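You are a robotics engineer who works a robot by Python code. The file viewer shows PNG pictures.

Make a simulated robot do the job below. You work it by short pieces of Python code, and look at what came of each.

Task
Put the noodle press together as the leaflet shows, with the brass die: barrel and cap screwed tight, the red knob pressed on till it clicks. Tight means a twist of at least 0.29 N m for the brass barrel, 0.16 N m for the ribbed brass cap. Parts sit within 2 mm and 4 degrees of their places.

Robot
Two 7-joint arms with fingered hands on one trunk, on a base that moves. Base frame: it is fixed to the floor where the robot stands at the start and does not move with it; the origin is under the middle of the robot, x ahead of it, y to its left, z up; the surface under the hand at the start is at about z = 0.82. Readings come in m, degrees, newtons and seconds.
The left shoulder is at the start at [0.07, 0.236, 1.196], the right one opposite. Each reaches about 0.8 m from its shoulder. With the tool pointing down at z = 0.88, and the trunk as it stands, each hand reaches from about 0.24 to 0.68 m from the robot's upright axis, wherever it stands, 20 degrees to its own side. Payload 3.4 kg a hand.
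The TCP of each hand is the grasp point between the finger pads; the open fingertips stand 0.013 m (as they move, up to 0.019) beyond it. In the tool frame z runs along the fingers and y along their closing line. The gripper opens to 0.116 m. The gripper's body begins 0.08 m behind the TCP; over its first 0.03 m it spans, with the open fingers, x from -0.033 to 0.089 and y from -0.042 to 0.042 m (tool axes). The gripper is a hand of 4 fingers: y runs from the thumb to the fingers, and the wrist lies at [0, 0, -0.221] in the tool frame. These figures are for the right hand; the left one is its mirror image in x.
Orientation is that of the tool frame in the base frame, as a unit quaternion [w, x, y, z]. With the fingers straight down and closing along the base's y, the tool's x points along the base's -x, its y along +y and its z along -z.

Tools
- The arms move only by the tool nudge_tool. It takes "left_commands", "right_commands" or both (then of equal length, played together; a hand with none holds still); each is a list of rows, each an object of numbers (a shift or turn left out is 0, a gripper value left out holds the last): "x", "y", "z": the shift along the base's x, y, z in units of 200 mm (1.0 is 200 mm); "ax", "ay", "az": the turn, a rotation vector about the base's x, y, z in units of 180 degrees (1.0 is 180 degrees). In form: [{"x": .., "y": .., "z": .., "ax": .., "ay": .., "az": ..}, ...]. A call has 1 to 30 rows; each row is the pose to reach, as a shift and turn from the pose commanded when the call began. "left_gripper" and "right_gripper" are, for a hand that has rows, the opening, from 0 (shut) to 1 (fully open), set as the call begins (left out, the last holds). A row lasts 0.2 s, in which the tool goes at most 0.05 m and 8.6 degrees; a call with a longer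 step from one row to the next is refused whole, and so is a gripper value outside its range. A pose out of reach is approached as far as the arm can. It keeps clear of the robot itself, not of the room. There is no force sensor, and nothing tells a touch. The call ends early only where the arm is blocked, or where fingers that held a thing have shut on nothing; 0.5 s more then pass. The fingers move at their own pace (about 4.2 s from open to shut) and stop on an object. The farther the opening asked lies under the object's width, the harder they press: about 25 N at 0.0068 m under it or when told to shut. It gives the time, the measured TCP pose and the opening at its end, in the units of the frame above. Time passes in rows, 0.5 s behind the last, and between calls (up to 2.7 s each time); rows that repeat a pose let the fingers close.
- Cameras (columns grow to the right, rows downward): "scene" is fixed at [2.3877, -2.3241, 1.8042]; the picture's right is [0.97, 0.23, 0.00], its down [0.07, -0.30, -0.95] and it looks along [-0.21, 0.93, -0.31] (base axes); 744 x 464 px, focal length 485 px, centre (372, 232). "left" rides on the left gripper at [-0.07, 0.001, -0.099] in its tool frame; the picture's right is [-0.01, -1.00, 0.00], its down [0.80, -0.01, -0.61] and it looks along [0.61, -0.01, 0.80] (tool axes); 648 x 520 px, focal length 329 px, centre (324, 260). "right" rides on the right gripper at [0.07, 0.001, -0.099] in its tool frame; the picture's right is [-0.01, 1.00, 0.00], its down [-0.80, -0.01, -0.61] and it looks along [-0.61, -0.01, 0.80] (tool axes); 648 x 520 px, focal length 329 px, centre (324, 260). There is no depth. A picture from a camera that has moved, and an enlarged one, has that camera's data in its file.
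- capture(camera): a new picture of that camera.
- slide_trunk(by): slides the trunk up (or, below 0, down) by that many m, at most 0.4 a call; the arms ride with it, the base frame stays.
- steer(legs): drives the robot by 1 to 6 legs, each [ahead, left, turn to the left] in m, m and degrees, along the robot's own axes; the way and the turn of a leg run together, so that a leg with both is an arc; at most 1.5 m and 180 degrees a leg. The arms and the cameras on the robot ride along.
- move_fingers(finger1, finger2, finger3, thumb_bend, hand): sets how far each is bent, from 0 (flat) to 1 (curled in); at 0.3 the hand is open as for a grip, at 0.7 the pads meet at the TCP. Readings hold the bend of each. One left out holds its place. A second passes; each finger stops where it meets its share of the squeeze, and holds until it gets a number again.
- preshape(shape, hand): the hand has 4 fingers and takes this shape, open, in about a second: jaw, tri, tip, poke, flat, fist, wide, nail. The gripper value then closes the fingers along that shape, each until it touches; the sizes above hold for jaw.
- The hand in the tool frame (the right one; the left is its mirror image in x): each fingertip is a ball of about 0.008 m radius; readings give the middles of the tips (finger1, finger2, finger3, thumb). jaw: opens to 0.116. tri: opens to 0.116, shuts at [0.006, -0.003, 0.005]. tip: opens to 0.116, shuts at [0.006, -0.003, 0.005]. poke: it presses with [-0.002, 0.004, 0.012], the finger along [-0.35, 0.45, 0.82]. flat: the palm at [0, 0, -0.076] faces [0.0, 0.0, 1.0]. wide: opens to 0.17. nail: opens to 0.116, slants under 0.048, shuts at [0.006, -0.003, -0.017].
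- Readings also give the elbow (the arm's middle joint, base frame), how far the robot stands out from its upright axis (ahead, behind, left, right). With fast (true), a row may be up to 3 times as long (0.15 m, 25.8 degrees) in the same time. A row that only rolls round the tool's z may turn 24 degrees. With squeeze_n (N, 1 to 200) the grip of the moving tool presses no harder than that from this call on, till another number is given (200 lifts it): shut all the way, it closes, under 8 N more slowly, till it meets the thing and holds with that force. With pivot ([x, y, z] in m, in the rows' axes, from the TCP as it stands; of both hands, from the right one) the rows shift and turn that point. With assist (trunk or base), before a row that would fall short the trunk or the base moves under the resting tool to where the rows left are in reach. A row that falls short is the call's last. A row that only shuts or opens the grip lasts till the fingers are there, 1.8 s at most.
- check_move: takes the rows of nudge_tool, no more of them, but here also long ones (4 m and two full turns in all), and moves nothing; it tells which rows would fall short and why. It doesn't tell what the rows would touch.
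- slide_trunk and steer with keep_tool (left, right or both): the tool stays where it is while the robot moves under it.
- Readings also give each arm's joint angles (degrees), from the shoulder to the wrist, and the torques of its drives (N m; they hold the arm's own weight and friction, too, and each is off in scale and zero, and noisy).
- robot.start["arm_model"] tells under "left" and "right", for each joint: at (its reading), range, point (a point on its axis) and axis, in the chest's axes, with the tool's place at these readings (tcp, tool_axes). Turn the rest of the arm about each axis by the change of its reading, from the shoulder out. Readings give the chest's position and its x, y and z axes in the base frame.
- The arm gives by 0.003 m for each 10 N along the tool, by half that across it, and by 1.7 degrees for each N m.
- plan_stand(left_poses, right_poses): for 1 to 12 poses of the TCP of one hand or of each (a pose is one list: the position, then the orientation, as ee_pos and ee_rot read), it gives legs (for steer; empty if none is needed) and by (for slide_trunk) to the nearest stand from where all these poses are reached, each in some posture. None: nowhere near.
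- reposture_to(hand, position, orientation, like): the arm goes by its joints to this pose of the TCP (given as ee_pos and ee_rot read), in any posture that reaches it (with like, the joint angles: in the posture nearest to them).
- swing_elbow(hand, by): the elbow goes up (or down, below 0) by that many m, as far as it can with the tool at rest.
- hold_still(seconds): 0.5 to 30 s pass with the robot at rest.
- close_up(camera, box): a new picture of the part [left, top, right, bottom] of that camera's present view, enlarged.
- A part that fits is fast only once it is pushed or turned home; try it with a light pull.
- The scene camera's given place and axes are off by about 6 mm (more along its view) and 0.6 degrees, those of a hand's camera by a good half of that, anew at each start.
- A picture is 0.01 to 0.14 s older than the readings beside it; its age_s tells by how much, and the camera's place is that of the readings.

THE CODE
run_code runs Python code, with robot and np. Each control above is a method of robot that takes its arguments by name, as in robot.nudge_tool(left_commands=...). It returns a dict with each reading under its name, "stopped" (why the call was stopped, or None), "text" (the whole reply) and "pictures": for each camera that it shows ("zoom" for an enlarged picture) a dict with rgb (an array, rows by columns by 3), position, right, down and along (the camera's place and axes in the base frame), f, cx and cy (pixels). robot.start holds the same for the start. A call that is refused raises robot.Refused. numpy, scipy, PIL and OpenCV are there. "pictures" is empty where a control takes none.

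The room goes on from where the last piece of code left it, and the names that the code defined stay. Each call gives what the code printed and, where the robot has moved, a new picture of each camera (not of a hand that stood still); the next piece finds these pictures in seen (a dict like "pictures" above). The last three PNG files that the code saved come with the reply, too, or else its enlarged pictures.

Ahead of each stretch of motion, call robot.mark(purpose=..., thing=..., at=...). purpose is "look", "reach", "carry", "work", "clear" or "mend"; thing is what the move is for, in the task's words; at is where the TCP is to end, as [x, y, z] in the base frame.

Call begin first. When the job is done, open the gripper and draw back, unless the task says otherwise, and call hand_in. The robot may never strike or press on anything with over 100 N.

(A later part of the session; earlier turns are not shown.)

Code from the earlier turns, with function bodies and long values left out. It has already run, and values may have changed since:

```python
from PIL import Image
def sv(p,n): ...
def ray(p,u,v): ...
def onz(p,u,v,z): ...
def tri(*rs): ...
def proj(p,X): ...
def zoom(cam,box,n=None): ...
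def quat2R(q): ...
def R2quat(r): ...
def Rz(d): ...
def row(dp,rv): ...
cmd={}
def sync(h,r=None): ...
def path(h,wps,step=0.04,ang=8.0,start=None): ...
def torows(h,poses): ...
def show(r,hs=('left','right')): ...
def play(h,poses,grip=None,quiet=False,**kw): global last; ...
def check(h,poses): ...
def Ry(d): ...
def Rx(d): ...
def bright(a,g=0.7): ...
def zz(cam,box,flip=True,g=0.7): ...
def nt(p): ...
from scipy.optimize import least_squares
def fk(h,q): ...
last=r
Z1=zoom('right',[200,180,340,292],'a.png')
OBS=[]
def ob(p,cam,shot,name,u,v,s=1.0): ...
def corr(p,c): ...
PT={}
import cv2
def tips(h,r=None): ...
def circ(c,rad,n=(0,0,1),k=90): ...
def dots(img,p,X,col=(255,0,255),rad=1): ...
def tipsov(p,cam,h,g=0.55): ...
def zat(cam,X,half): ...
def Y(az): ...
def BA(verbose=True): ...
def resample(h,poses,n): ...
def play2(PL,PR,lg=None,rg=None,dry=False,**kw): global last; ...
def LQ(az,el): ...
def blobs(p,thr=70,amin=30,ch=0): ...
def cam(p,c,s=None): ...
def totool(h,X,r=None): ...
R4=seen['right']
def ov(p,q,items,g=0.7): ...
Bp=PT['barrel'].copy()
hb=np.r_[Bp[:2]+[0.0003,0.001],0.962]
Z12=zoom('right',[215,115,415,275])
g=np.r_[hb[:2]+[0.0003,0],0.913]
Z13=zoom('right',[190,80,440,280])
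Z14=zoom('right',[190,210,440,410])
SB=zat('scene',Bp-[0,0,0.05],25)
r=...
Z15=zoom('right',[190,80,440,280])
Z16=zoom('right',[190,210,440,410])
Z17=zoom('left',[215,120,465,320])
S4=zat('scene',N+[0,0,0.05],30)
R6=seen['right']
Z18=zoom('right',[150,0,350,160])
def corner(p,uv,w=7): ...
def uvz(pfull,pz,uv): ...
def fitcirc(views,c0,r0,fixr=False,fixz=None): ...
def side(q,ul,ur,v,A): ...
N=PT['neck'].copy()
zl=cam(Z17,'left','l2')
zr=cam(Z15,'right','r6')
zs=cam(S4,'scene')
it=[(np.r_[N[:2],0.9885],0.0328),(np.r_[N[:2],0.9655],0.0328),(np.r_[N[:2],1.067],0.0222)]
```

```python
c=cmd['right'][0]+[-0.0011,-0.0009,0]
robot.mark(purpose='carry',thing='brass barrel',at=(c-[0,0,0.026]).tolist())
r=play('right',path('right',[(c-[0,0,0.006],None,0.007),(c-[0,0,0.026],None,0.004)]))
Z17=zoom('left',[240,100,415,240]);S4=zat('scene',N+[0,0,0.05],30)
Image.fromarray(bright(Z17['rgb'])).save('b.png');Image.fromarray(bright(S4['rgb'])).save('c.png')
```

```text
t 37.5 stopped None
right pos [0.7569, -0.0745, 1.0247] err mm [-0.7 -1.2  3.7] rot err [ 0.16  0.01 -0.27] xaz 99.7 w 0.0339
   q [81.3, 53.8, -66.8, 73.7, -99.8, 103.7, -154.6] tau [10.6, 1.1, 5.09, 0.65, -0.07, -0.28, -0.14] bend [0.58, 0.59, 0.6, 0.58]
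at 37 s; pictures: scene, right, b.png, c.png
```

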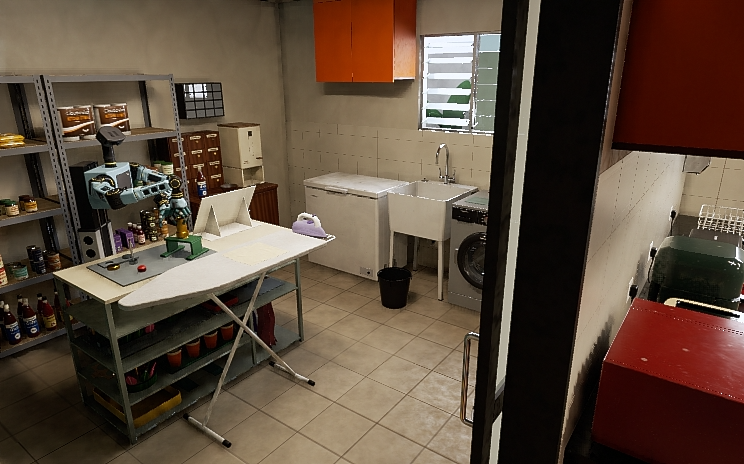

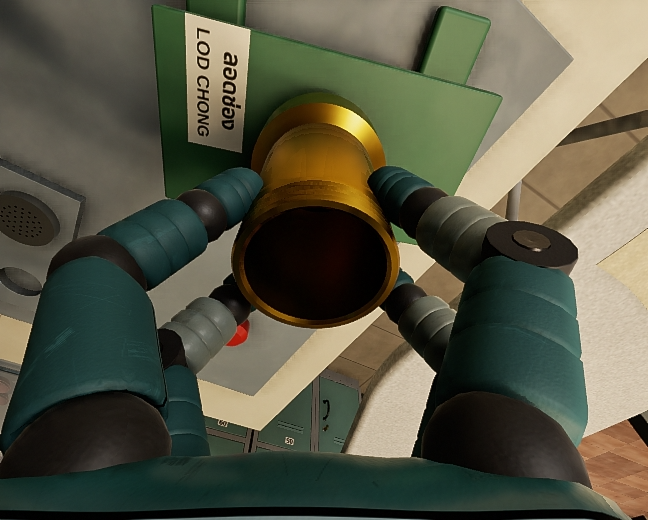

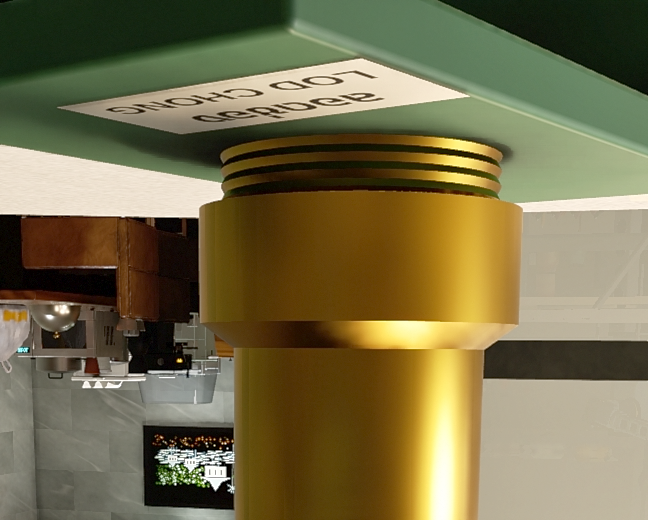

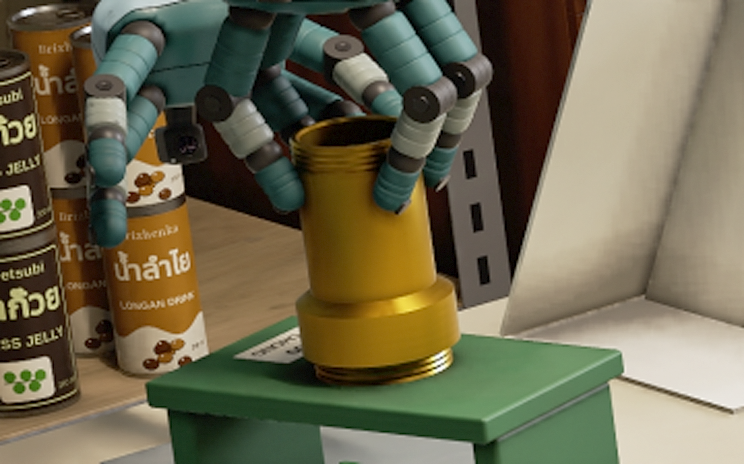

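```python
LP=np.array([0.698,-0.052,0.957])
robot.mark(purpose='reach',thing='green stand (to steady it)',at=LP.tolist())
P=path('left',[(LP+[-0.003,0.003,0.012],None,0.0075),(LP,None,0.004)])
if check('left',P):
    r=play('left',P,grip=0.3);show(r,('right',));print(tips('left'))
Z17=zoom('left',[200,130,500,370]);S4=zat('scene',N+[-0.02,0,0.04],30)
Image.fromarray(bright(Z17['rgb'])).save('b.png');Image.fromarray(bright(S4['rgb'])).save('c.png')
```

```text
16 every row is in reach
t 41.2 stopped None
left pos [0.6977, -0.0519, 0.9579] err mm [-0.3  0.1  0.9] rot err [-0.07  0.13 -0.2 ] xaz -39.9 w 0.0342
   q [70.3, -19.7, -94.9, 56.8, -152.7, 26.5, 142.4] tau [8.73, -2.35, 3.0, 1.03, 0.29, 0.33, -0.01] bend [0.58, 0.58, 0.58, 0.58]
t 41.2 stopped None
right pos [0.7569, -0.0744, 1.0246] err mm [-0.7 -1.1  3.6] rot err [ 0.16  0.01 -0.27] xaz 99.7 w 0.0339
   q [81.4, 53.6, -66.8, 73.4, -99.9, 103.8, -154.7] tau [10.39, 0.68, 4.74, 0.7, 0.19, -0.22, -0.11] bend [0.58, 0.58, 0.61, 0.58]
[[ 0.6787 -0.0695  0.9386]
 [ 0.6906 -0.0793  0.9732]
 [ 0.7231 -0.0409  0.9732]
 [ 0.7123 -0.0296  0.9398]]
at 41 s; pictures: scene, left, b.png, c.png
```

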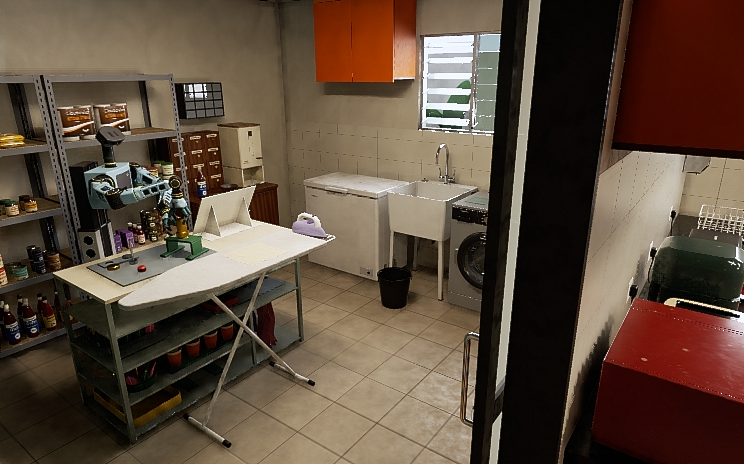

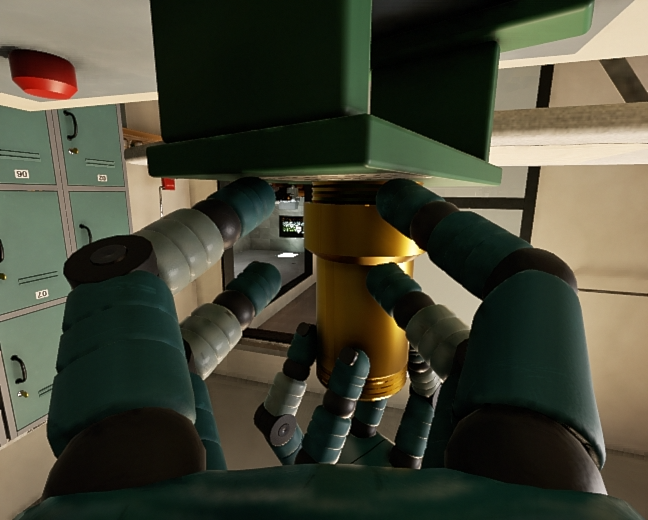

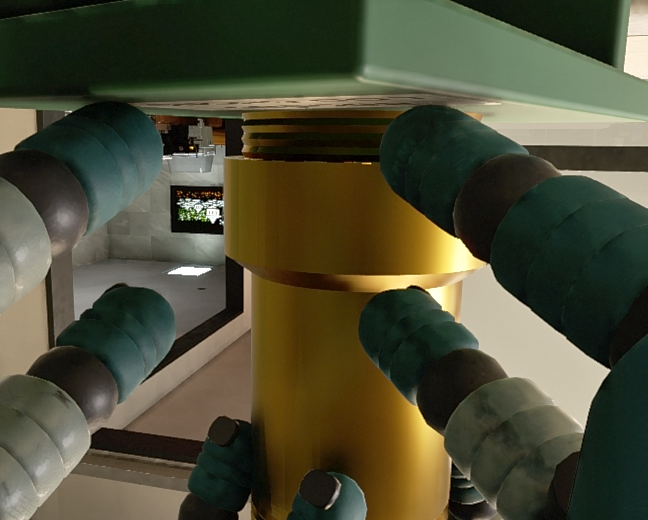

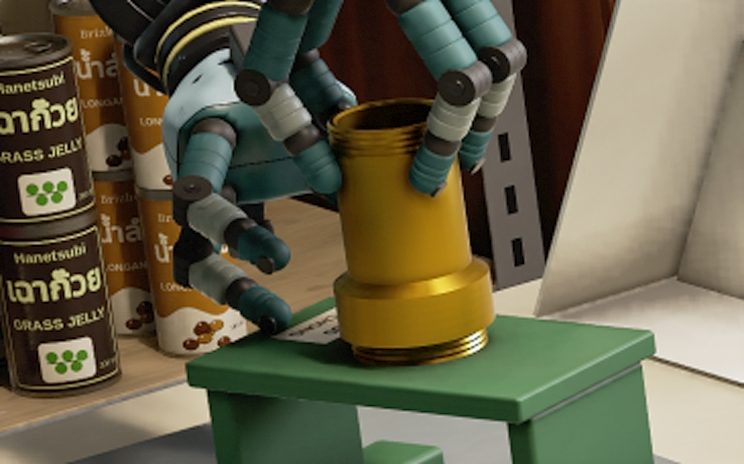

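```python
def screw(deg,dz,off,rate=15,**kw):
    p,R_=cmd['right'];c=p+R_.apply(off);n=int(np.ceil(abs(deg)/rate))
    P=[]
    for i in range(1,n+1):
        Q=Rz(-deg*i/n)*R_;P.append((c-Q.apply(off)+[0,0,dz*i/n],Q))
    return play('right',P,**kw)
offB=np.array([0.0017,0.0011,0])
def lookL(n='b.png'):
    p=zoom('left',[285,165,395,253]);Image.fromarray(bright(p['rgb'])).save(n);return p
W0=lookL()
robot.mark(purpose='work',thing='brass barrel',at=(cmd['right'][0]-[0,0,0.005]).tolist())
try: r=screw(165,-0.0015,offB)
except robot.Refused as e:
    print(e);r=screw(165,-0.0015,offB,rate=8.3)
W1=lookL();Image.fromarray(bright(np.hstack([W0['rgb'],W1['rgb']]))).save('b.png')
```

```text
t 44.1 stopped None
right pos [0.7586, -0.0701, 1.0232] err mm [-0.1 -0.7  3.7] rot err [-0.1   0.06  0.16] xaz -64.8 w 0.0339
   q [77.0, 51.7, -59.6, 73.3, -104.2, 106.5, 9.6] tau [9.82, 0.8, 4.49, 2.48, 0.99, 0.26, -0.02] bend [0.58, 0.59, 0.61, 0.58]
at 44 s; pictures: scene, right, b.png
```

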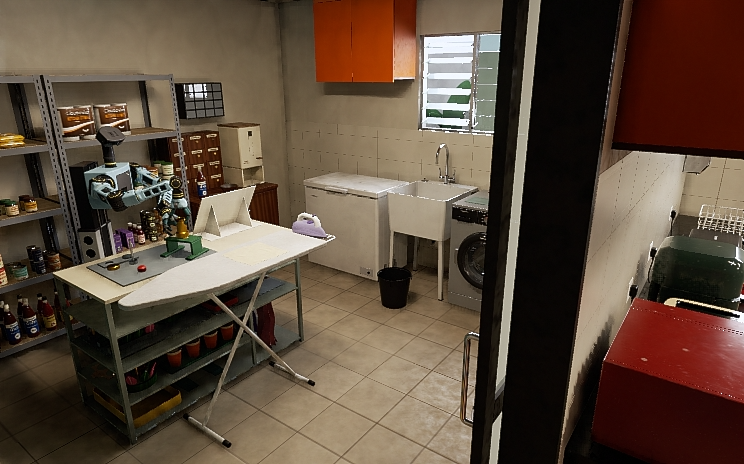

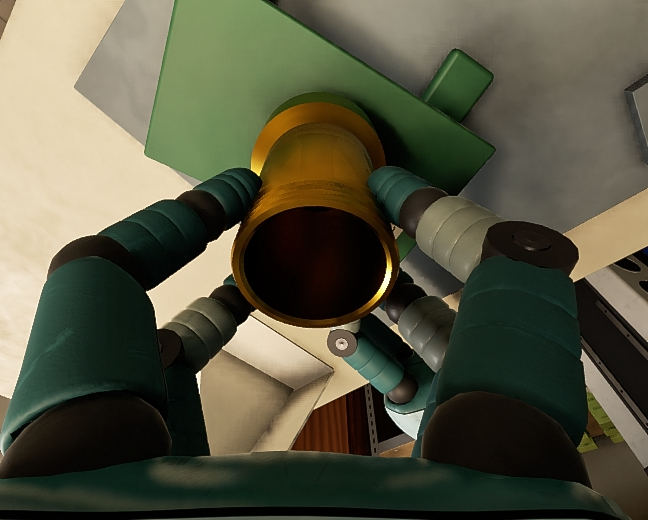

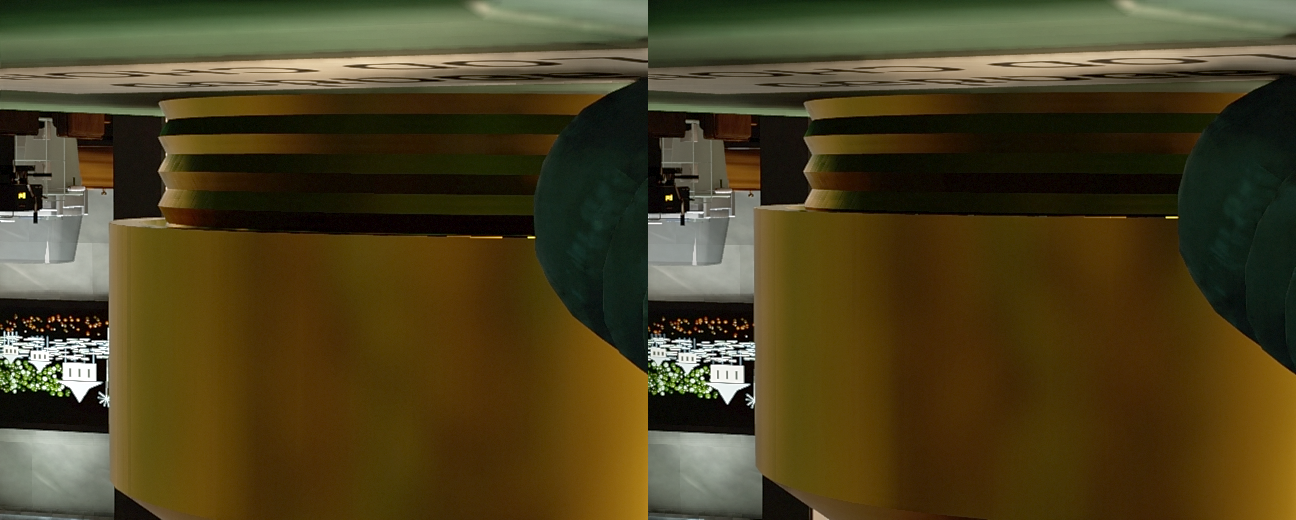

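```python
def twist(r): return float(np.degrees((quat2R(r['right_ee_rot'])*cmd['right'][1].inv()).as_rotvec())[2]),r['right_joint torques'][6]
offB=np.array([0.0012,0.0009,0])
for k,dg in enumerate((100,55)):
    r=screw(dg,-0.0032*dg/360+0.0003,offB,squeeze_n=16)
    e,tq=twist(r);print(e,tq)
    if r['stopped'] or tq>0.25 or e>0.8: break
W2=lookL();Image.fromarray(bright(np.hstack([W1['rgb'],W2['rgb']]))).save('b.png')
```

```text
t 46.1 stopped None
right pos [0.7595, -0.0733, 1.0223] err mm [-0.3 -1.8  3.4] rot err [-0.23 -0.03  0.17] xaz -164.8 w 0.0344
   q [73.6, 50.2, -54.0, 72.8, -108.0, 108.6, 108.7] tau [10.57, 1.19, 4.74, 2.21, 0.75, -0.2, -0.01] bend [0.58, 0.58, 0.6, 0.58]
0.17413790836644658 -0.01
t 47.6 stopped None
right pos [0.7583, -0.0755, 1.0218] err mm [-0.4 -3.1  3.1] rot err [-0.22  0.08  0.38] xaz 140.4 w 0.0343
   q [71.3, 49.4, -50.0, 73.0, -110.3, 110.2, 162.9] tau [9.85, 0.89, 4.44, 2.73, 0.78, -0.14, -0.02] bend [0.58, 0.58, 0.6, 0.58]
0.3763757273638375 -0.02
at 48 s; pictures: scene, right, b.png
```

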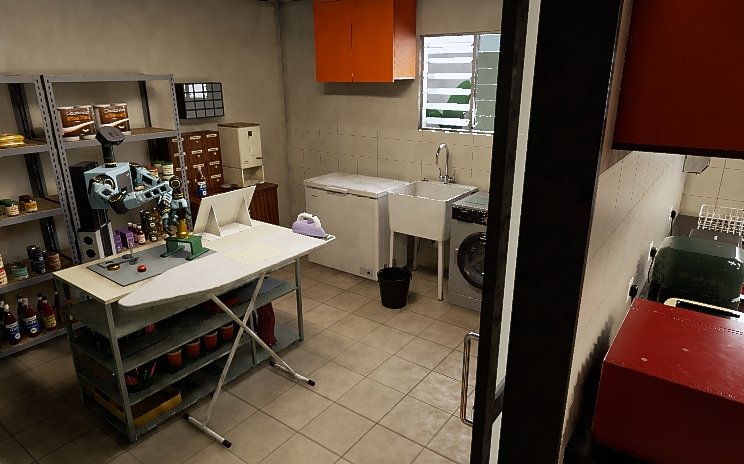

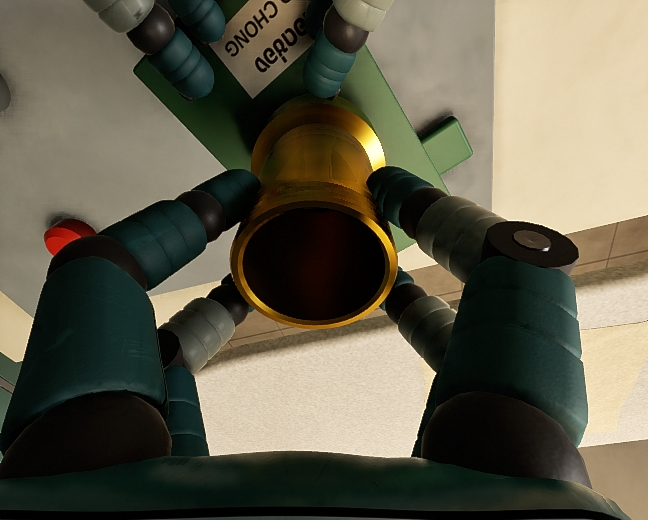

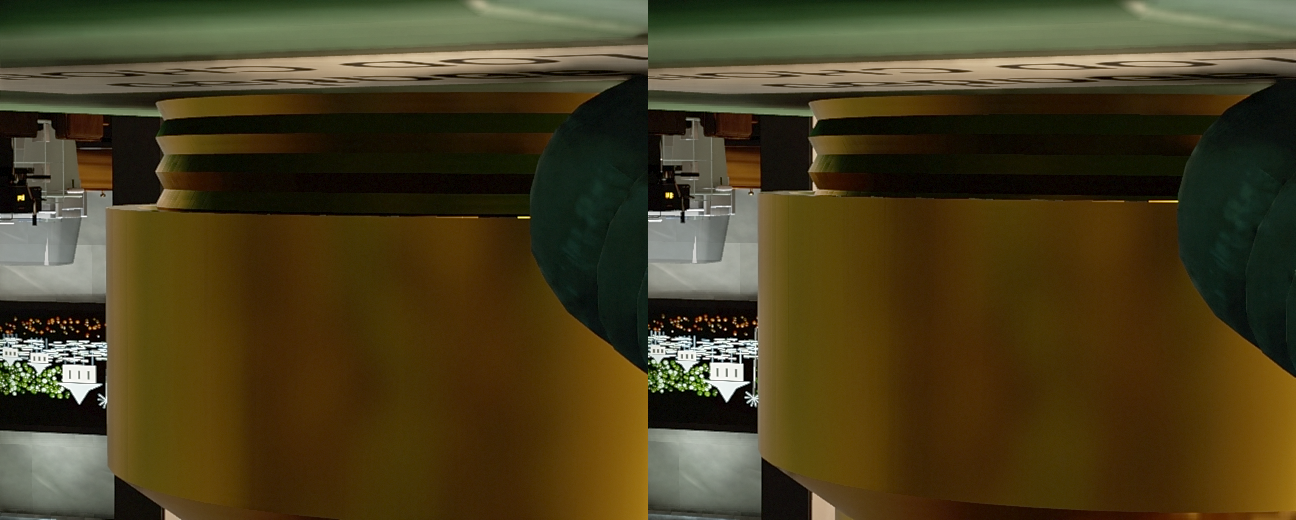

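```python
def rewind(deg,opening,ctr,sq):
    p,R_=cmd['right']
    play('right',[(p+(ctr-p)*s,R_) for s in (0.4,0.8,1,1)],grip=opening,quiet=True)
    half=deg/2
    screw(-half,0,np.zeros(3),rate=22,quiet=True);screw(-half,0,np.zeros(3),rate=22)
    r=play('right',[cmd['right']],grip=0,squeeze_n=sq);print(r['right_fingertips']);return r
# does one call take a turn of more than 180 degrees?
print(robot.check_move(right_commands=[dict(az=21*i/180) for i in range(1,16)])['text'])
def rewind(deg,opening,ctr,sq):
    global last
    p,R_=cmd['right'];d=ctr-p;n=int(np.ceil(deg/22))
    rows=[row(d*s,[0,0,0]) for s in (0.3,0.7,1,1)]+[row(d,[0,0,np.radians(deg*i/n)]) for i in range(1,n+1)]
    t=robot.check_move(right_commands=rows)['text'];assert 'every row' in t,t
    r=robot.nudge_tool(right_commands=rows,right_gripper=opening);last=r
    if r['stopped']: print(r['text']);sync('right');raise RuntimeError('stopped')
    cmd['right']=(ctr.copy(),Rz(deg)*R_);show(r,('right',))
    r=play('right',[cmd['right']],grip=0,squeeze_n=sq);print(r['right_fingertips']);return r
ctr=np.array([0.7582,-0.0715,1.021])
robot.mark(purpose='work',thing='brass barrel',at=ctr.tolist())
r=rewind(318,0.5,ctr,16)
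offB=np.zeros(3)
def screw_until(steps,off,thr=0.25,pitch=0.003):
    for dg in steps:
        r=screw(dg,-pitch*dg/360,off)
        e,tq=twist(r);print(round(e,2),tq)
        if r['stopped'] or tq>thr or e>0.9: break
    return r
r=screw_until((80,80,80,78),offB)
W3=lookL();Image.fromarray(bright(np.hstack([W2['rgb'],W3['rgb']]))).save('b.png')
```

```text
every row is in reach
right fingertips at the last pose, as now bent (base frame): [[0.782, -0.052, 1.015], [0.784, -0.09, 1.015], [0.737, -0.094, 1.015], [0.731, -0.058, 1.015]]
t 52.9 stopped None
right pos [0.7567, -0.072, 1.0213] err mm [-1.5 -0.5  0.3] rot err [-0.23 -0.26 -0.13] xaz 97.9 w 0.0582
   q [81.0, 53.4, -66.8, 73.9, -100.2, 103.6, -152.3] tau [12.09, 2.24, 5.52, 1.29, 0.03, 0.09, -0.12] bend [0.5, 0.5, 0.5, 0.5]
t 54.4 stopped None
right pos [0.7565, -0.072, 1.0217] err mm [-1.7 -0.5  0.7] rot err [-0.23 -0.26 -0.13] xaz 97.9 w 0.0337
   q [81.1, 53.5, -66.8, 73.9, -100.1, 103.6, -152.4] tau [11.76, 1.52, 5.49, 1.42, 0.0, 0.08, -0.08] bend [0.59, 0.57, 0.58, 0.59]
[[0.0191, 0.0255, 0.0049], [-0.0188, 0.027, 0.0039], [-0.0195, -0.0268, 0.0052], [0.0186, -0.0232, 0.0036]]
t 56.2 stopped None
right pos [0.7586, -0.0728, 1.02] err mm [ 0.4 -1.3 -0.3] rot err [-0.24  0.08 -0.28] xaz 17.7 w 0.0338
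   q [79.1, 52.6, -63.5, 73.4, -102.1, 104.9, -72.7] tau [9.88, 1.46, 4.32, 1.47, 0.71, 1.0, -0.03] bend [0.59, 0.57, 0.58, 0.59]
-0.28 -0.03
t 58.4 stopped None
right pos [0.7581, -0.0743, 1.0201] err mm [-0.1 -2.8  0.4] rot err [ 0.02  0.26 -0.36] xaz -62.4 w 0.0338
   q [76.7, 51.9, -59.6, 73.2, -104.1, 106.2, 6.8] tau [10.81, 0.0, 5.21, 3.14, 1.34, 0.52, -0.02] bend [0.59, 0.58, 0.58, 0.59]
-0.36 -0.02
t 60.2 stopped None
right pos [0.7567, -0.0736, 1.0197] err mm [-1.5 -2.1  0.7] rot err [-0.22 -0.07 -0.3 ] xaz -142.3 w 0.0338
   q [73.8, 51.0, -55.2, 73.5, -107.0, 107.7, 86.4] tau [11.49, 0.42, 5.03, 1.94, 0.33, -0.56, -0.05] bend [0.59, 0.58, 0.58, 0.59]
-0.3 -0.05
t 62.1 stopped None
right pos [0.7557, -0.0735, 1.0192] err mm [-2.5 -2.   0.9] rot err [-0.22  0.08  0.23] xaz 140.2 w 0.0338
   q [70.8, 49.3, -49.9, 73.4, -110.4, 109.9, 163.3] tau [11.34, 2.2, 5.11, 2.24, -0.15, -0.56, -0.02] bend [0.59, 0.58, 0.58, 0.59]
0.23 -0.02
at 62 s; pictures: scene, b.png
```

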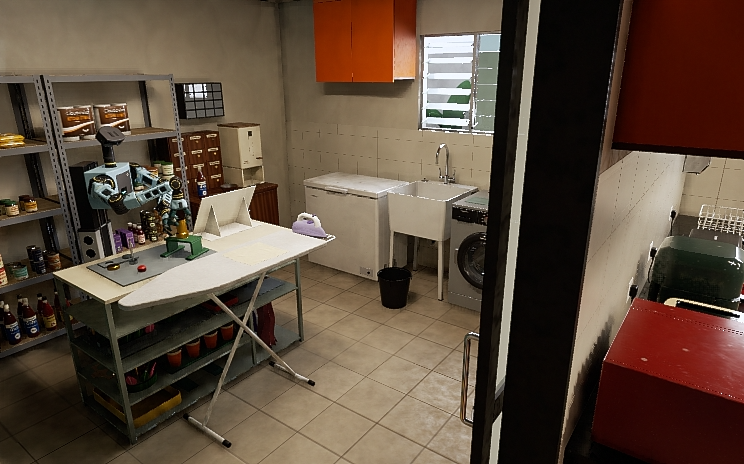

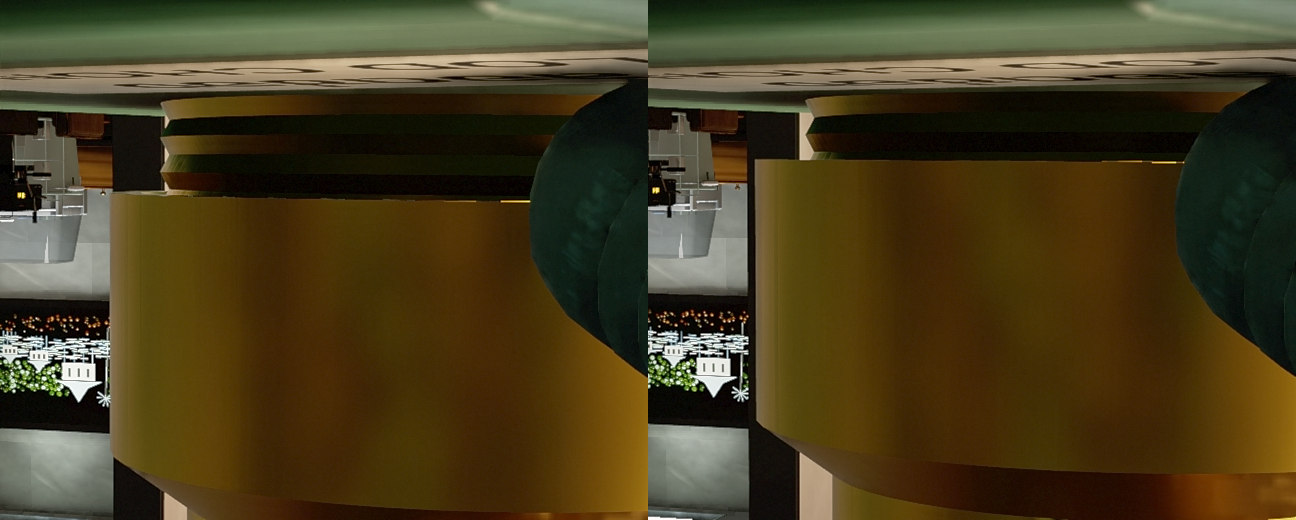

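```python
ctr=np.array([0.7586,-0.0712,1.0185])
robot.mark(purpose='work',thing='brass barrel',at=ctr.tolist())
r=rewind(318,0.5,ctr,16)
r=screw_until((95,75,75,73),offB)
W4=lookL();Image.fromarray(bright(np.hstack([W3['rgb'],W4['rgb']]))).save('b.png')
```

```text
t 67.3 stopped None
right pos [0.7568, -0.0711, 1.019] err mm [-1.8  0.1  0.5] rot err [-0.09  0.08 -0.13] xaz 97.9 w 0.0588
   q [80.7, 53.3, -66.8, 73.6, -100.1, 103.3, -152.4] tau [11.16, 1.3, 5.33, 0.87, -0.08, -0.02, -0.12] bend [0.5, 0.5, 0.5, 0.49]
t 69.3 stopped None
right pos [0.757, -0.0722, 1.0189] err mm [-1.6 -1.   0.4] rot err [-0.16 -0.01 -0.13] xaz 97.9 w 0.0352
   q [80.7, 53.4, -66.8, 73.7, -100.2, 103.3, -152.4] tau [12.63, 1.02, 6.0, 1.12, 0.06, -0.17, -0.08] bend [0.59, 0.58, 0.59, 0.58]
[[0.0194, 0.0254, 0.0037], [-0.0191, 0.0258, 0.0034], [-0.0191, -0.025, 0.0038], [0.0187, -0.023, 0.0043]]
t 71.3 stopped None
right pos [0.7581, -0.0731, 1.0183] err mm [-0.5 -1.9  0.6] rot err [-0.   -0.   -0.36] xaz 2.6 w 0.0349
   q [78.2, 52.5, -62.8, 73.4, -102.5, 104.9, -57.6] tau [10.11, 0.58, 4.4, 2.05, 0.91, 0.67, -0.07] bend [0.58, 0.58, 0.59, 0.58]
-0.36 -0.07
t 73.0 stopped None
right pos [0.7576, -0.073, 1.0179] err mm [-1.  -1.8  0.8] rot err [-0.09  0.07 -0.18] xaz -72.2 w 0.0347
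   q [76.0, 51.7, -59.1, 73.2, -104.7, 106.1, 16.7] tau [11.8, -0.5, 5.76, 2.88, 1.08, -0.24, -0.03] bend [0.59, 0.58, 0.59, 0.59]
-0.18 -0.03
t 74.5 stopped None
right pos [0.7566, -0.0734, 1.0165] err mm [-2.  -2.2  0. ] rot err [-0.28  0.15 -0.23] xaz -147.2 w 0.0349
   q [73.3, 50.7, -54.8, 73.4, -107.4, 107.8, 91.4] tau [11.89, -0.33, 5.36, 2.46, 0.73, -0.73, -0.06] bend [0.59, 0.58, 0.58, 0.58]
-0.23 -0.06
t 76.2 stopped None
right pos [0.7561, -0.0718, 1.0163] err mm [-2.5 -0.6  0.5] rot err [0.04 0.11 1.83] xaz 141.8 w 0.0352
   q [70.4, 49.4, -49.8, 73.5, -110.3, 109.6, 161.6] tau [10.59, 2.38, 5.06, 1.93, 0.57, -0.13, 1.17] bend [0.6, 0.58, 0.58, 0.58]
1.83 1.17
at 76 s; pictures: scene, b.png
```

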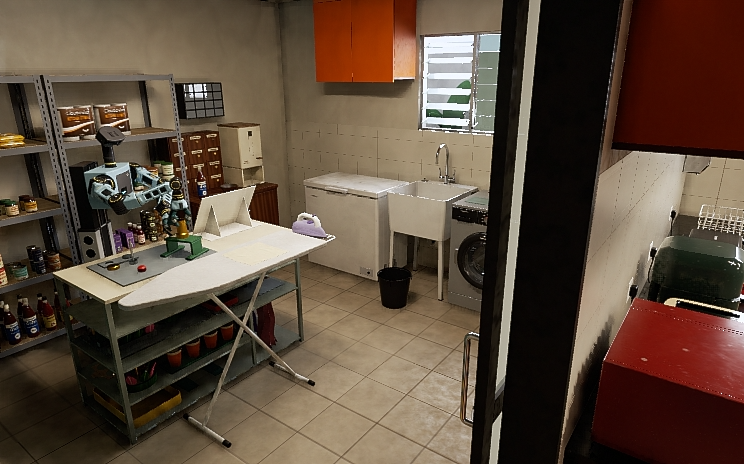

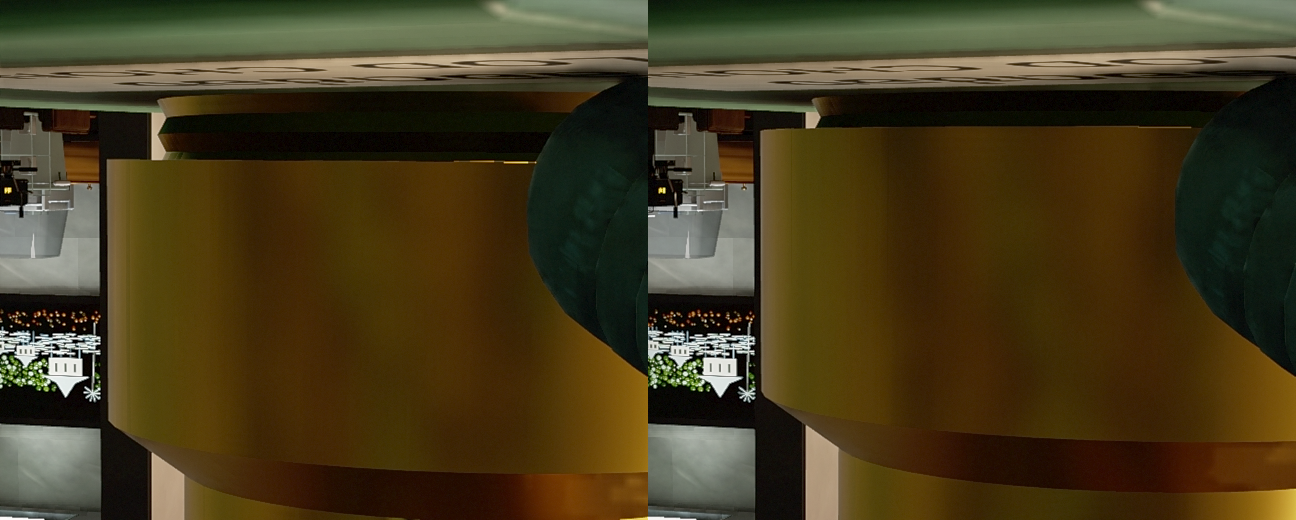

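```python
c,Q=cmd['right']
robot.mark(purpose='clear',thing='brass barrel',at=(c+[0,0,0.05]).tolist())
r=play('right',[(c,Q)]*4+path('right',[(c+[0,0,0.055],None,0.02)]),grip=0.5,quiet=True)
offR=np.array([0.019,0,0]);Rp=PT['rodtip'].copy();Rp[:2]=(PT['rodtip'][:2]+PT['piston'][:2])/2
hp=np.r_[(Rp-Y(215).apply(offR))[:2]+[0.0003,0.0008],1.0]
robot.mark(purpose='reach',thing='plunger',at=[hp[0],hp[1],0.954])
P=path('right',[((0.73,-0.15,1.085),Y(162)),(hp+[0.015,0.005,0.04],Y(213)),(hp,Y(215),0.022)])
if check('right',P): r=play('right',P,grip=0.3)
Z19=zoom('right',[215,60,435,236]);S5=zat('scene',Rp,25);S6=zat('scene',N+[0,0,0.03],35)
Image.fromarray(ov(Z19,cam(Z19,'right'),[(Rp,0.003),(PT['piston'],0.022)])).save('a.png')
Image.fromarray(np.hstack([tipsov(S5,'scene','right'),ov(S6,cam(S6,'scene'),[(np.r_[N[:2],1.0366],0.0222),(PT['plateFR'],0.001),(PT['plateNR'],0.001)])])).save('b.png')
```

```text
12 every row is in reach
t 82.7 stopped None
right pos [0.5846, -0.251, 1.0013] err mm [-0.5 -1.2  1.3] rot err [-0.04 -0.25 -0.09] xaz -145.1 w 0.0344
   q [69.3, 107.2, -68.4, 113.7, -84.0, 88.9, 80.3] tau [2.56, 4.6, 5.51, -0.41, -0.11, -0.07, -0.08] bend [0.58, 0.58, 0.58, 0.58]
at 83 s; pictures: scene, right, a.png, b.png
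```

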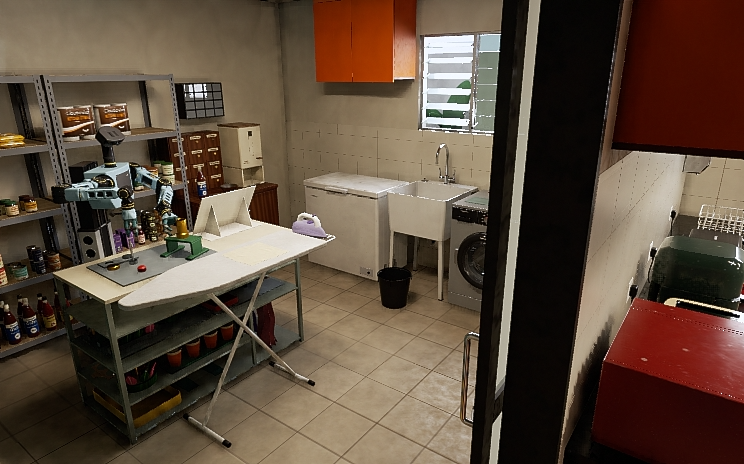

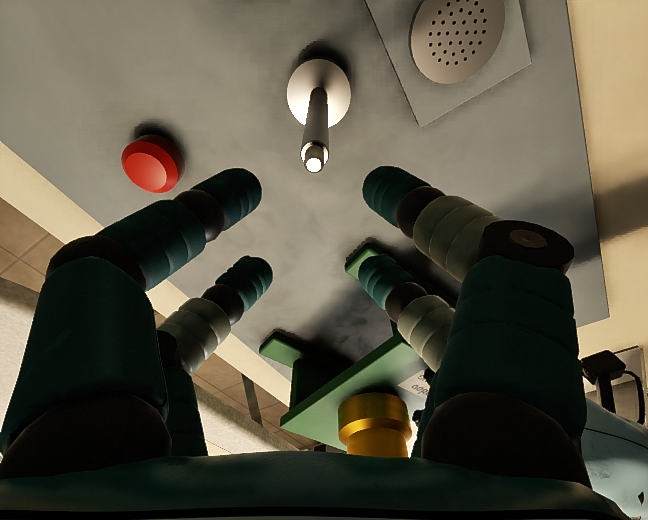

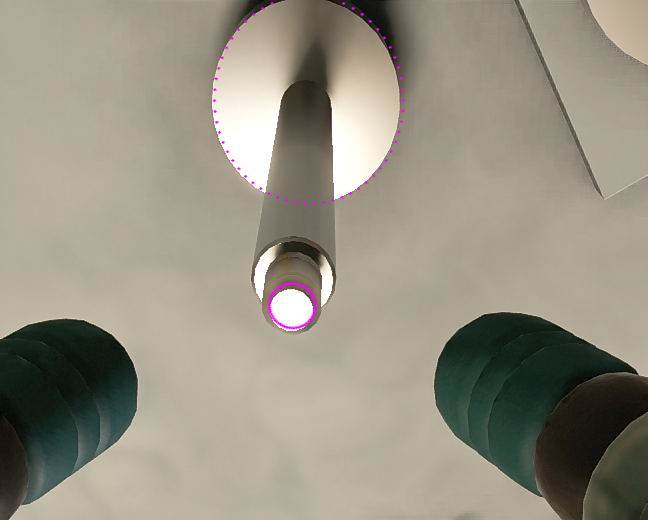

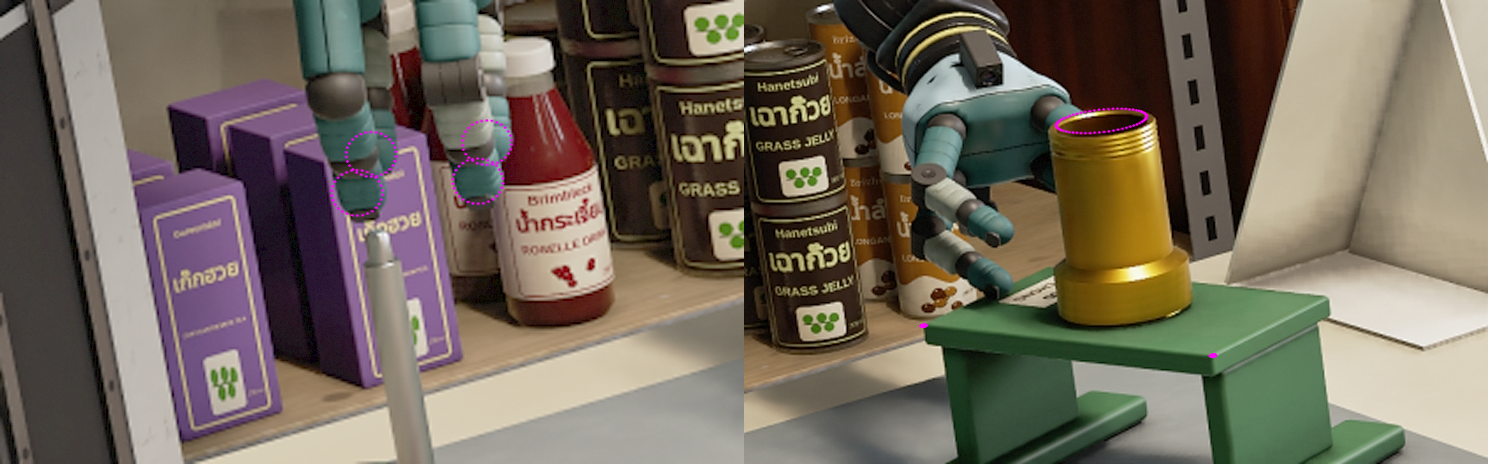

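```python
g=np.r_[hp[:2],0.953]
r=play('right',path('right',[(g+[0,0,0.012],None,0.018),(g,None,0.012)]),quiet=True)
r=play('right',[cmd['right']],grip=0,squeeze_n=15);print(r['right_fingertips'])
Z20=zoom('right',[190,60,440,260]);S5=zat('scene',Rp-[0,0,0.06],30)
Image.fromarray(ov(Z20,cam(Z20,'right'),[(Rp,0.003),(PT['piston'],0.022)])).save('a.png')
Image.fromarray(bright(S5['rgb'])).save('b.png')
```

```text
t 85.9 stopped None
right pos [0.5849, -0.2505, 0.9533] err mm [-0.2 -0.7  0.3] rot err [ 0.18 -0.18 -0.2 ] xaz -145.2 w 0.0056
   q [65.4, 106.6, -73.8, 113.6, -86.7, 80.2, 80.5] tau [3.6, 5.44, 6.32, -0.14, -0.07, 0.1, -0.04] bend [0.68, 0.72, 0.72, 0.67]
[[0.0187, 0.0118, 0.0041], [-0.0183, 0.0047, 0.0028], [-0.0189, -0.0046, 0.0044], [0.0191, -0.0093, 0.004]]
at 86 s; pictures: scene, right, a.png, b.png
```

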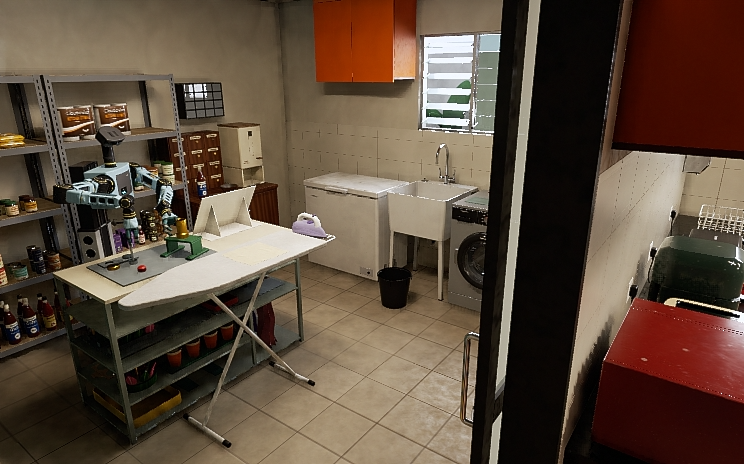

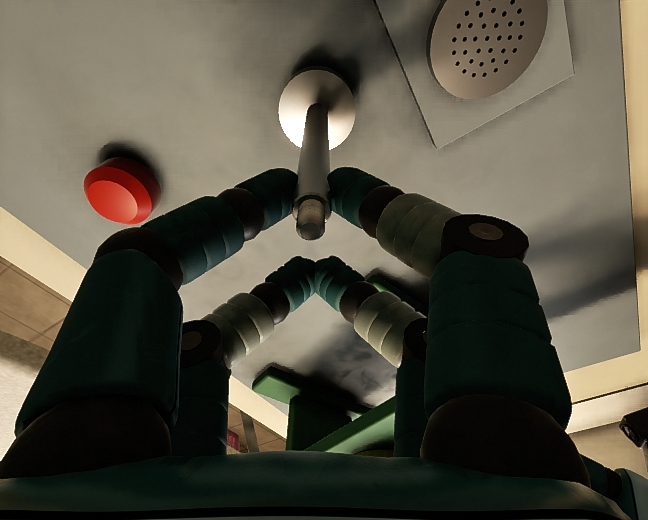

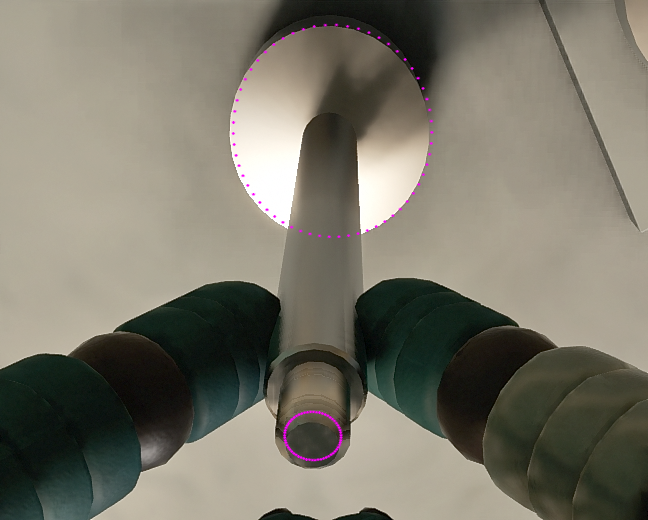

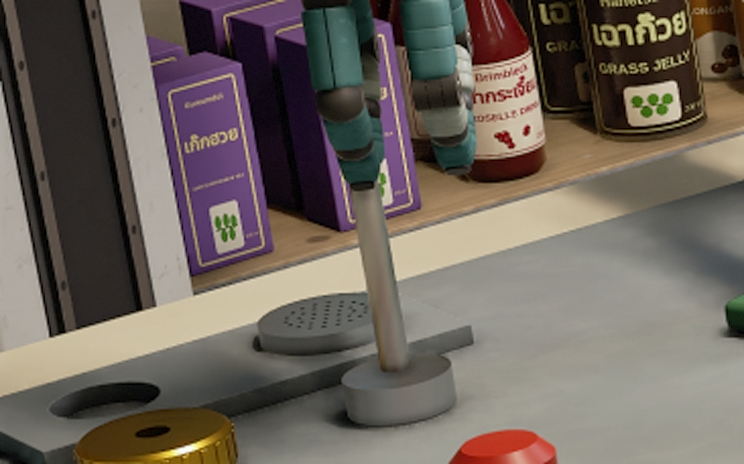

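```python
ok=False
for az in (230,260,290):
    h3=np.r_[(np.array([0.7586,-0.0716,0])-Y(az).apply(offR))[:2],1.167]
    P=path('right',[(g+[0,0,0.012],None,0.012),(g+[0.005,0.003,0.09],None,0.028),((0.66,-0.22,1.14),Y((215+az)/2),0.03),((0.735,-0.15,1.178),Y(az),0.03),(h3+[-0.003,-0.01,0.011],None,0.022),(h3+[0,0,0.007],None),(h3,None)])
    print(az)
    if check('right',P): ok=True;break
if ok:
    robot.mark(purpose='carry',thing='plunger',at=[h3[0],h3[1],1.078])
    r=play('right',P);print(r['right_fingertips'],r['chest position'])
    Z21=zoom('right',[190,50,440,250]);Z22=zoom('left',[290,345,440,465]);S7=zat('scene',np.r_[N[:2],1.085],35)
    Image.fromarray(bright(np.hstack([Z21['rgb'],Z22['rgb']]))).save('a.png')
    Image.fromarray(bright(S7['rgb'])).save('b.png')
```

```text
230
20 every row is in reach
t 90.6 stopped None
right pos [0.7709, -0.0582, 1.1665] err mm [ 0.1 -1.2 -0.5] rot err [ 0.3  -0.11 -0.1 ] xaz -130.1 w 0.0051
   q [114.1, 41.7, -95.0, 52.7, -82.2, 109.2, 69.2] tau [13.66, -1.21, 5.09, -0.35, -0.09, 0.0, -0.11] bend [0.68, 0.72, 0.72, 0.67]
[[0.0187, 0.0118, 0.0041], [-0.0183, 0.0047, 0.0028], [-0.0189, -0.0046, 0.0044], [0.0194, -0.0106, 0.0036]] [0.1254, 0.1232, 1.1945]
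at 91 s; pictures: scene, right, a.png, b.png
```

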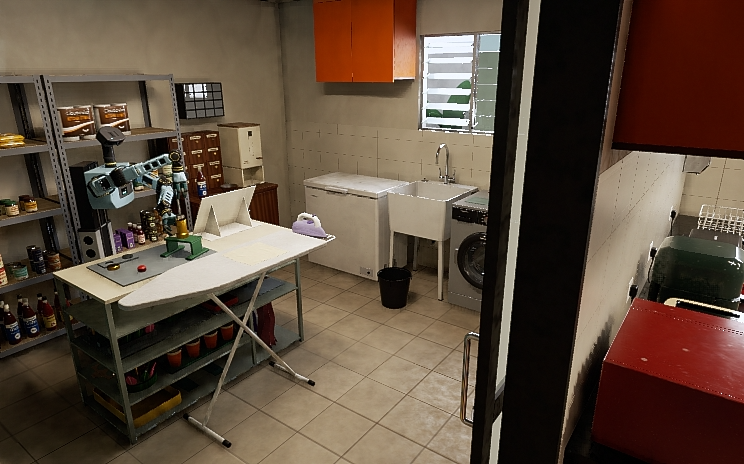

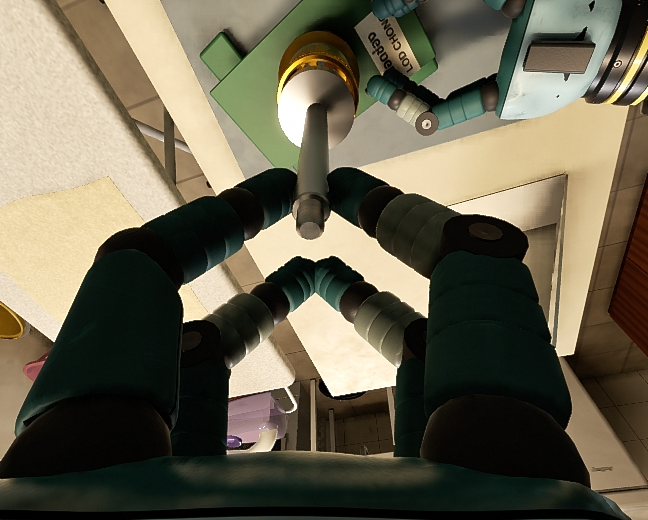

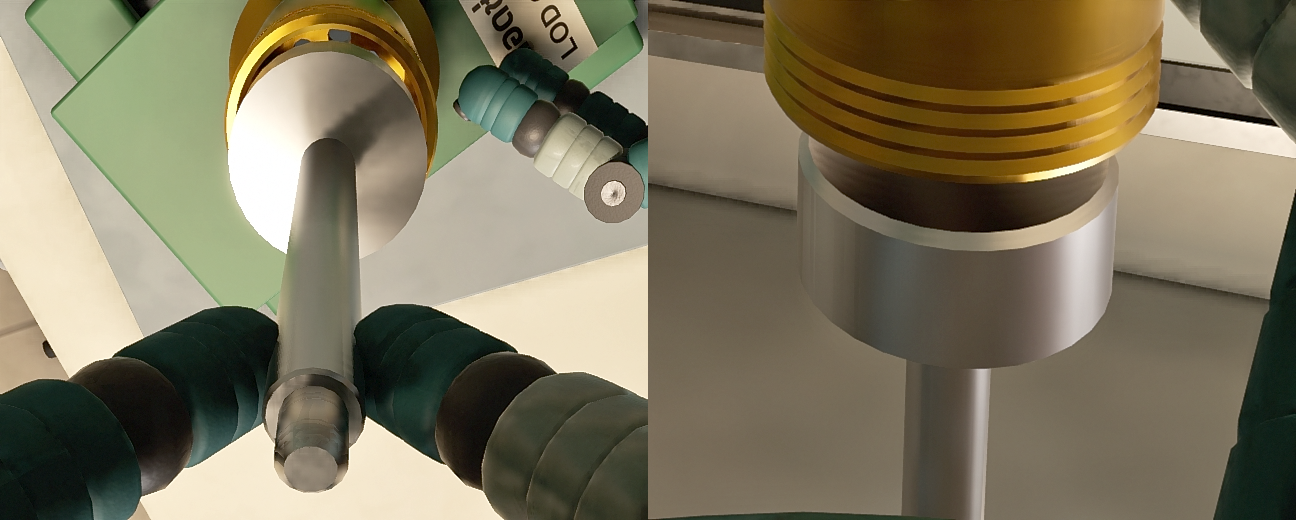

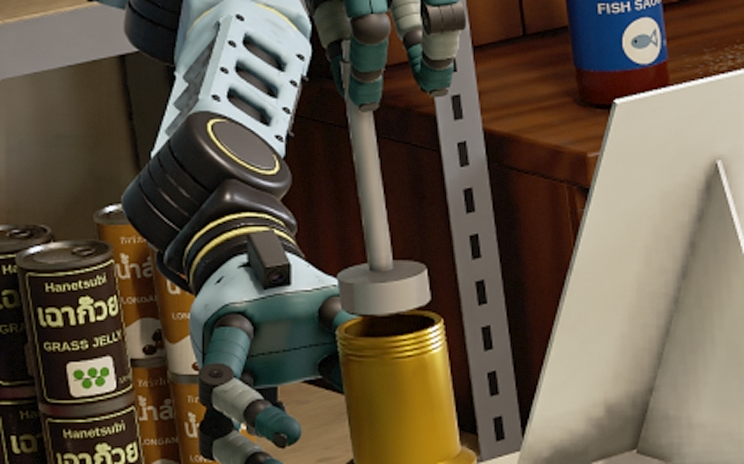

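```python
zl=cam(Z22,'left')
print('view az',np.degrees(np.arctan2(*(N-zl['position'])[[1,0]])))
print('barrel',side(zl,116,512,80,N),'piston',side(zl,150,470,170,N),side(zl,150,464,275,N),'rod',side(zl,258,343,375,N),side(zl,254,337,505,N))
Z23=zoom('right',[262,40,372,128]);zr=cam(Z23,'right')
A0=np.array([0.7585,-0.0723])
Image.fromarray(np.hstack([ov(Z23,zr,[(np.r_[A0,1.0366],0.0222),(np.r_[A0,1.0340],0.0263),(np.r_[A0,1.0645],0.0215,(0,255,0))],1),ov(Z22,zl,[(np.r_[A0,1.0340],0.0263),(np.r_[A0,1.0645],0.0215,(0,255,0))])])).save('a.png')
```

```text
view az -31.958842066897773
barrel [  -1.    26.4 1034.2] piston [  -0.9   21.7 1048.2] [  -0.9   21.6 1064.2] rod [  -1.     6.  1081.9] [  -1.     6.  1103.5]
at 91 s; pictures: a.png
```

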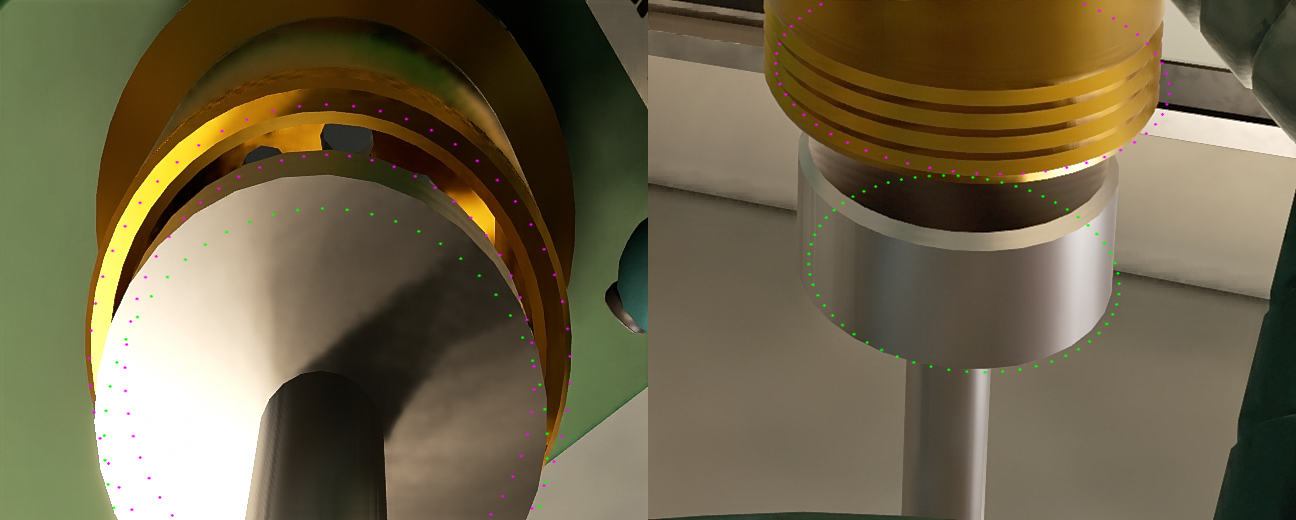

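```python
c=cmd['right'][0]+[-0.0003,0.0003,0]
def patchshift(a,b,box):
    ga=cv2.Canny(np.ascontiguousarray(bright(a['rgb'],0.5)),30,80).astype(np.float32);gb=cv2.Canny(np.ascontiguousarray(bright(b['rgb'],0.5)),30,80).astype(np.float32)
    ga=cv2.GaussianBlur(ga,(0,0),1.5);gb=cv2.GaussianBlur(gb,(0,0),1.5)
    x0,y0,x1,y1=box;m=cv2.matchTemplate(gb,ga[y0:y1,x0:x1],cv2.TM_CCOEFF_NORMED);_,s,_,l=cv2.minMaxLoc(m);return l[0]-x0,l[1]-y0,round(s,2)
robot.mark(purpose='carry',thing='plunger',at=[c[0],c[1],1.078])
r=play('right',path('right',[(c-[0,0,0.018],None,0.004)]))
Z24=zoom('right',[190,50,440,250]);sh=patchshift(Z21,Z24,(268,440,358,500));print(sh)
if abs(sh[0])<6 and abs(sh[1])<6 and r['right_ee_pos'][2]-cmd['right'][0][2]<0.002:
    r=play('right',path('right',[(np.r_[c[:2],1.086],None,0.011),(np.r_[c[:2],1.0775],None,0.0045)]))
    Z24=zoom('right',[190,50,440,250]);print(patchshift(Z21,Z24,(268,440,358,500)))
Z22=zoom('left',[290,345,440,465]);S7=zat('scene',np.r_[N[:2],1.05],35)
Image.fromarray(bright(np.hstack([Z24['rgb'],Z22['rgb']]))).save('a.png');Image.fromarray(bright(S7['rgb'])).save('b.png')
```

```text
t 92.4 stopped None
right pos [0.7707, -0.0565, 1.1503] err mm [0.2 0.2 1.3] rot err [ 0.3  -0.11 -0.1 ] xaz -130.1 w 0.0051
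   q [112.5, 43.5, -95.0, 56.1, -82.1, 107.3, 70.7] tau [13.64, -1.26, 5.37, -0.56, -0.08, 0.07, -0.09] bend [0.68, 0.72, 0.72, 0.67]
(182, -250, 1.0)
at 92 s; pictures: scene, right, a.png, b.png
```

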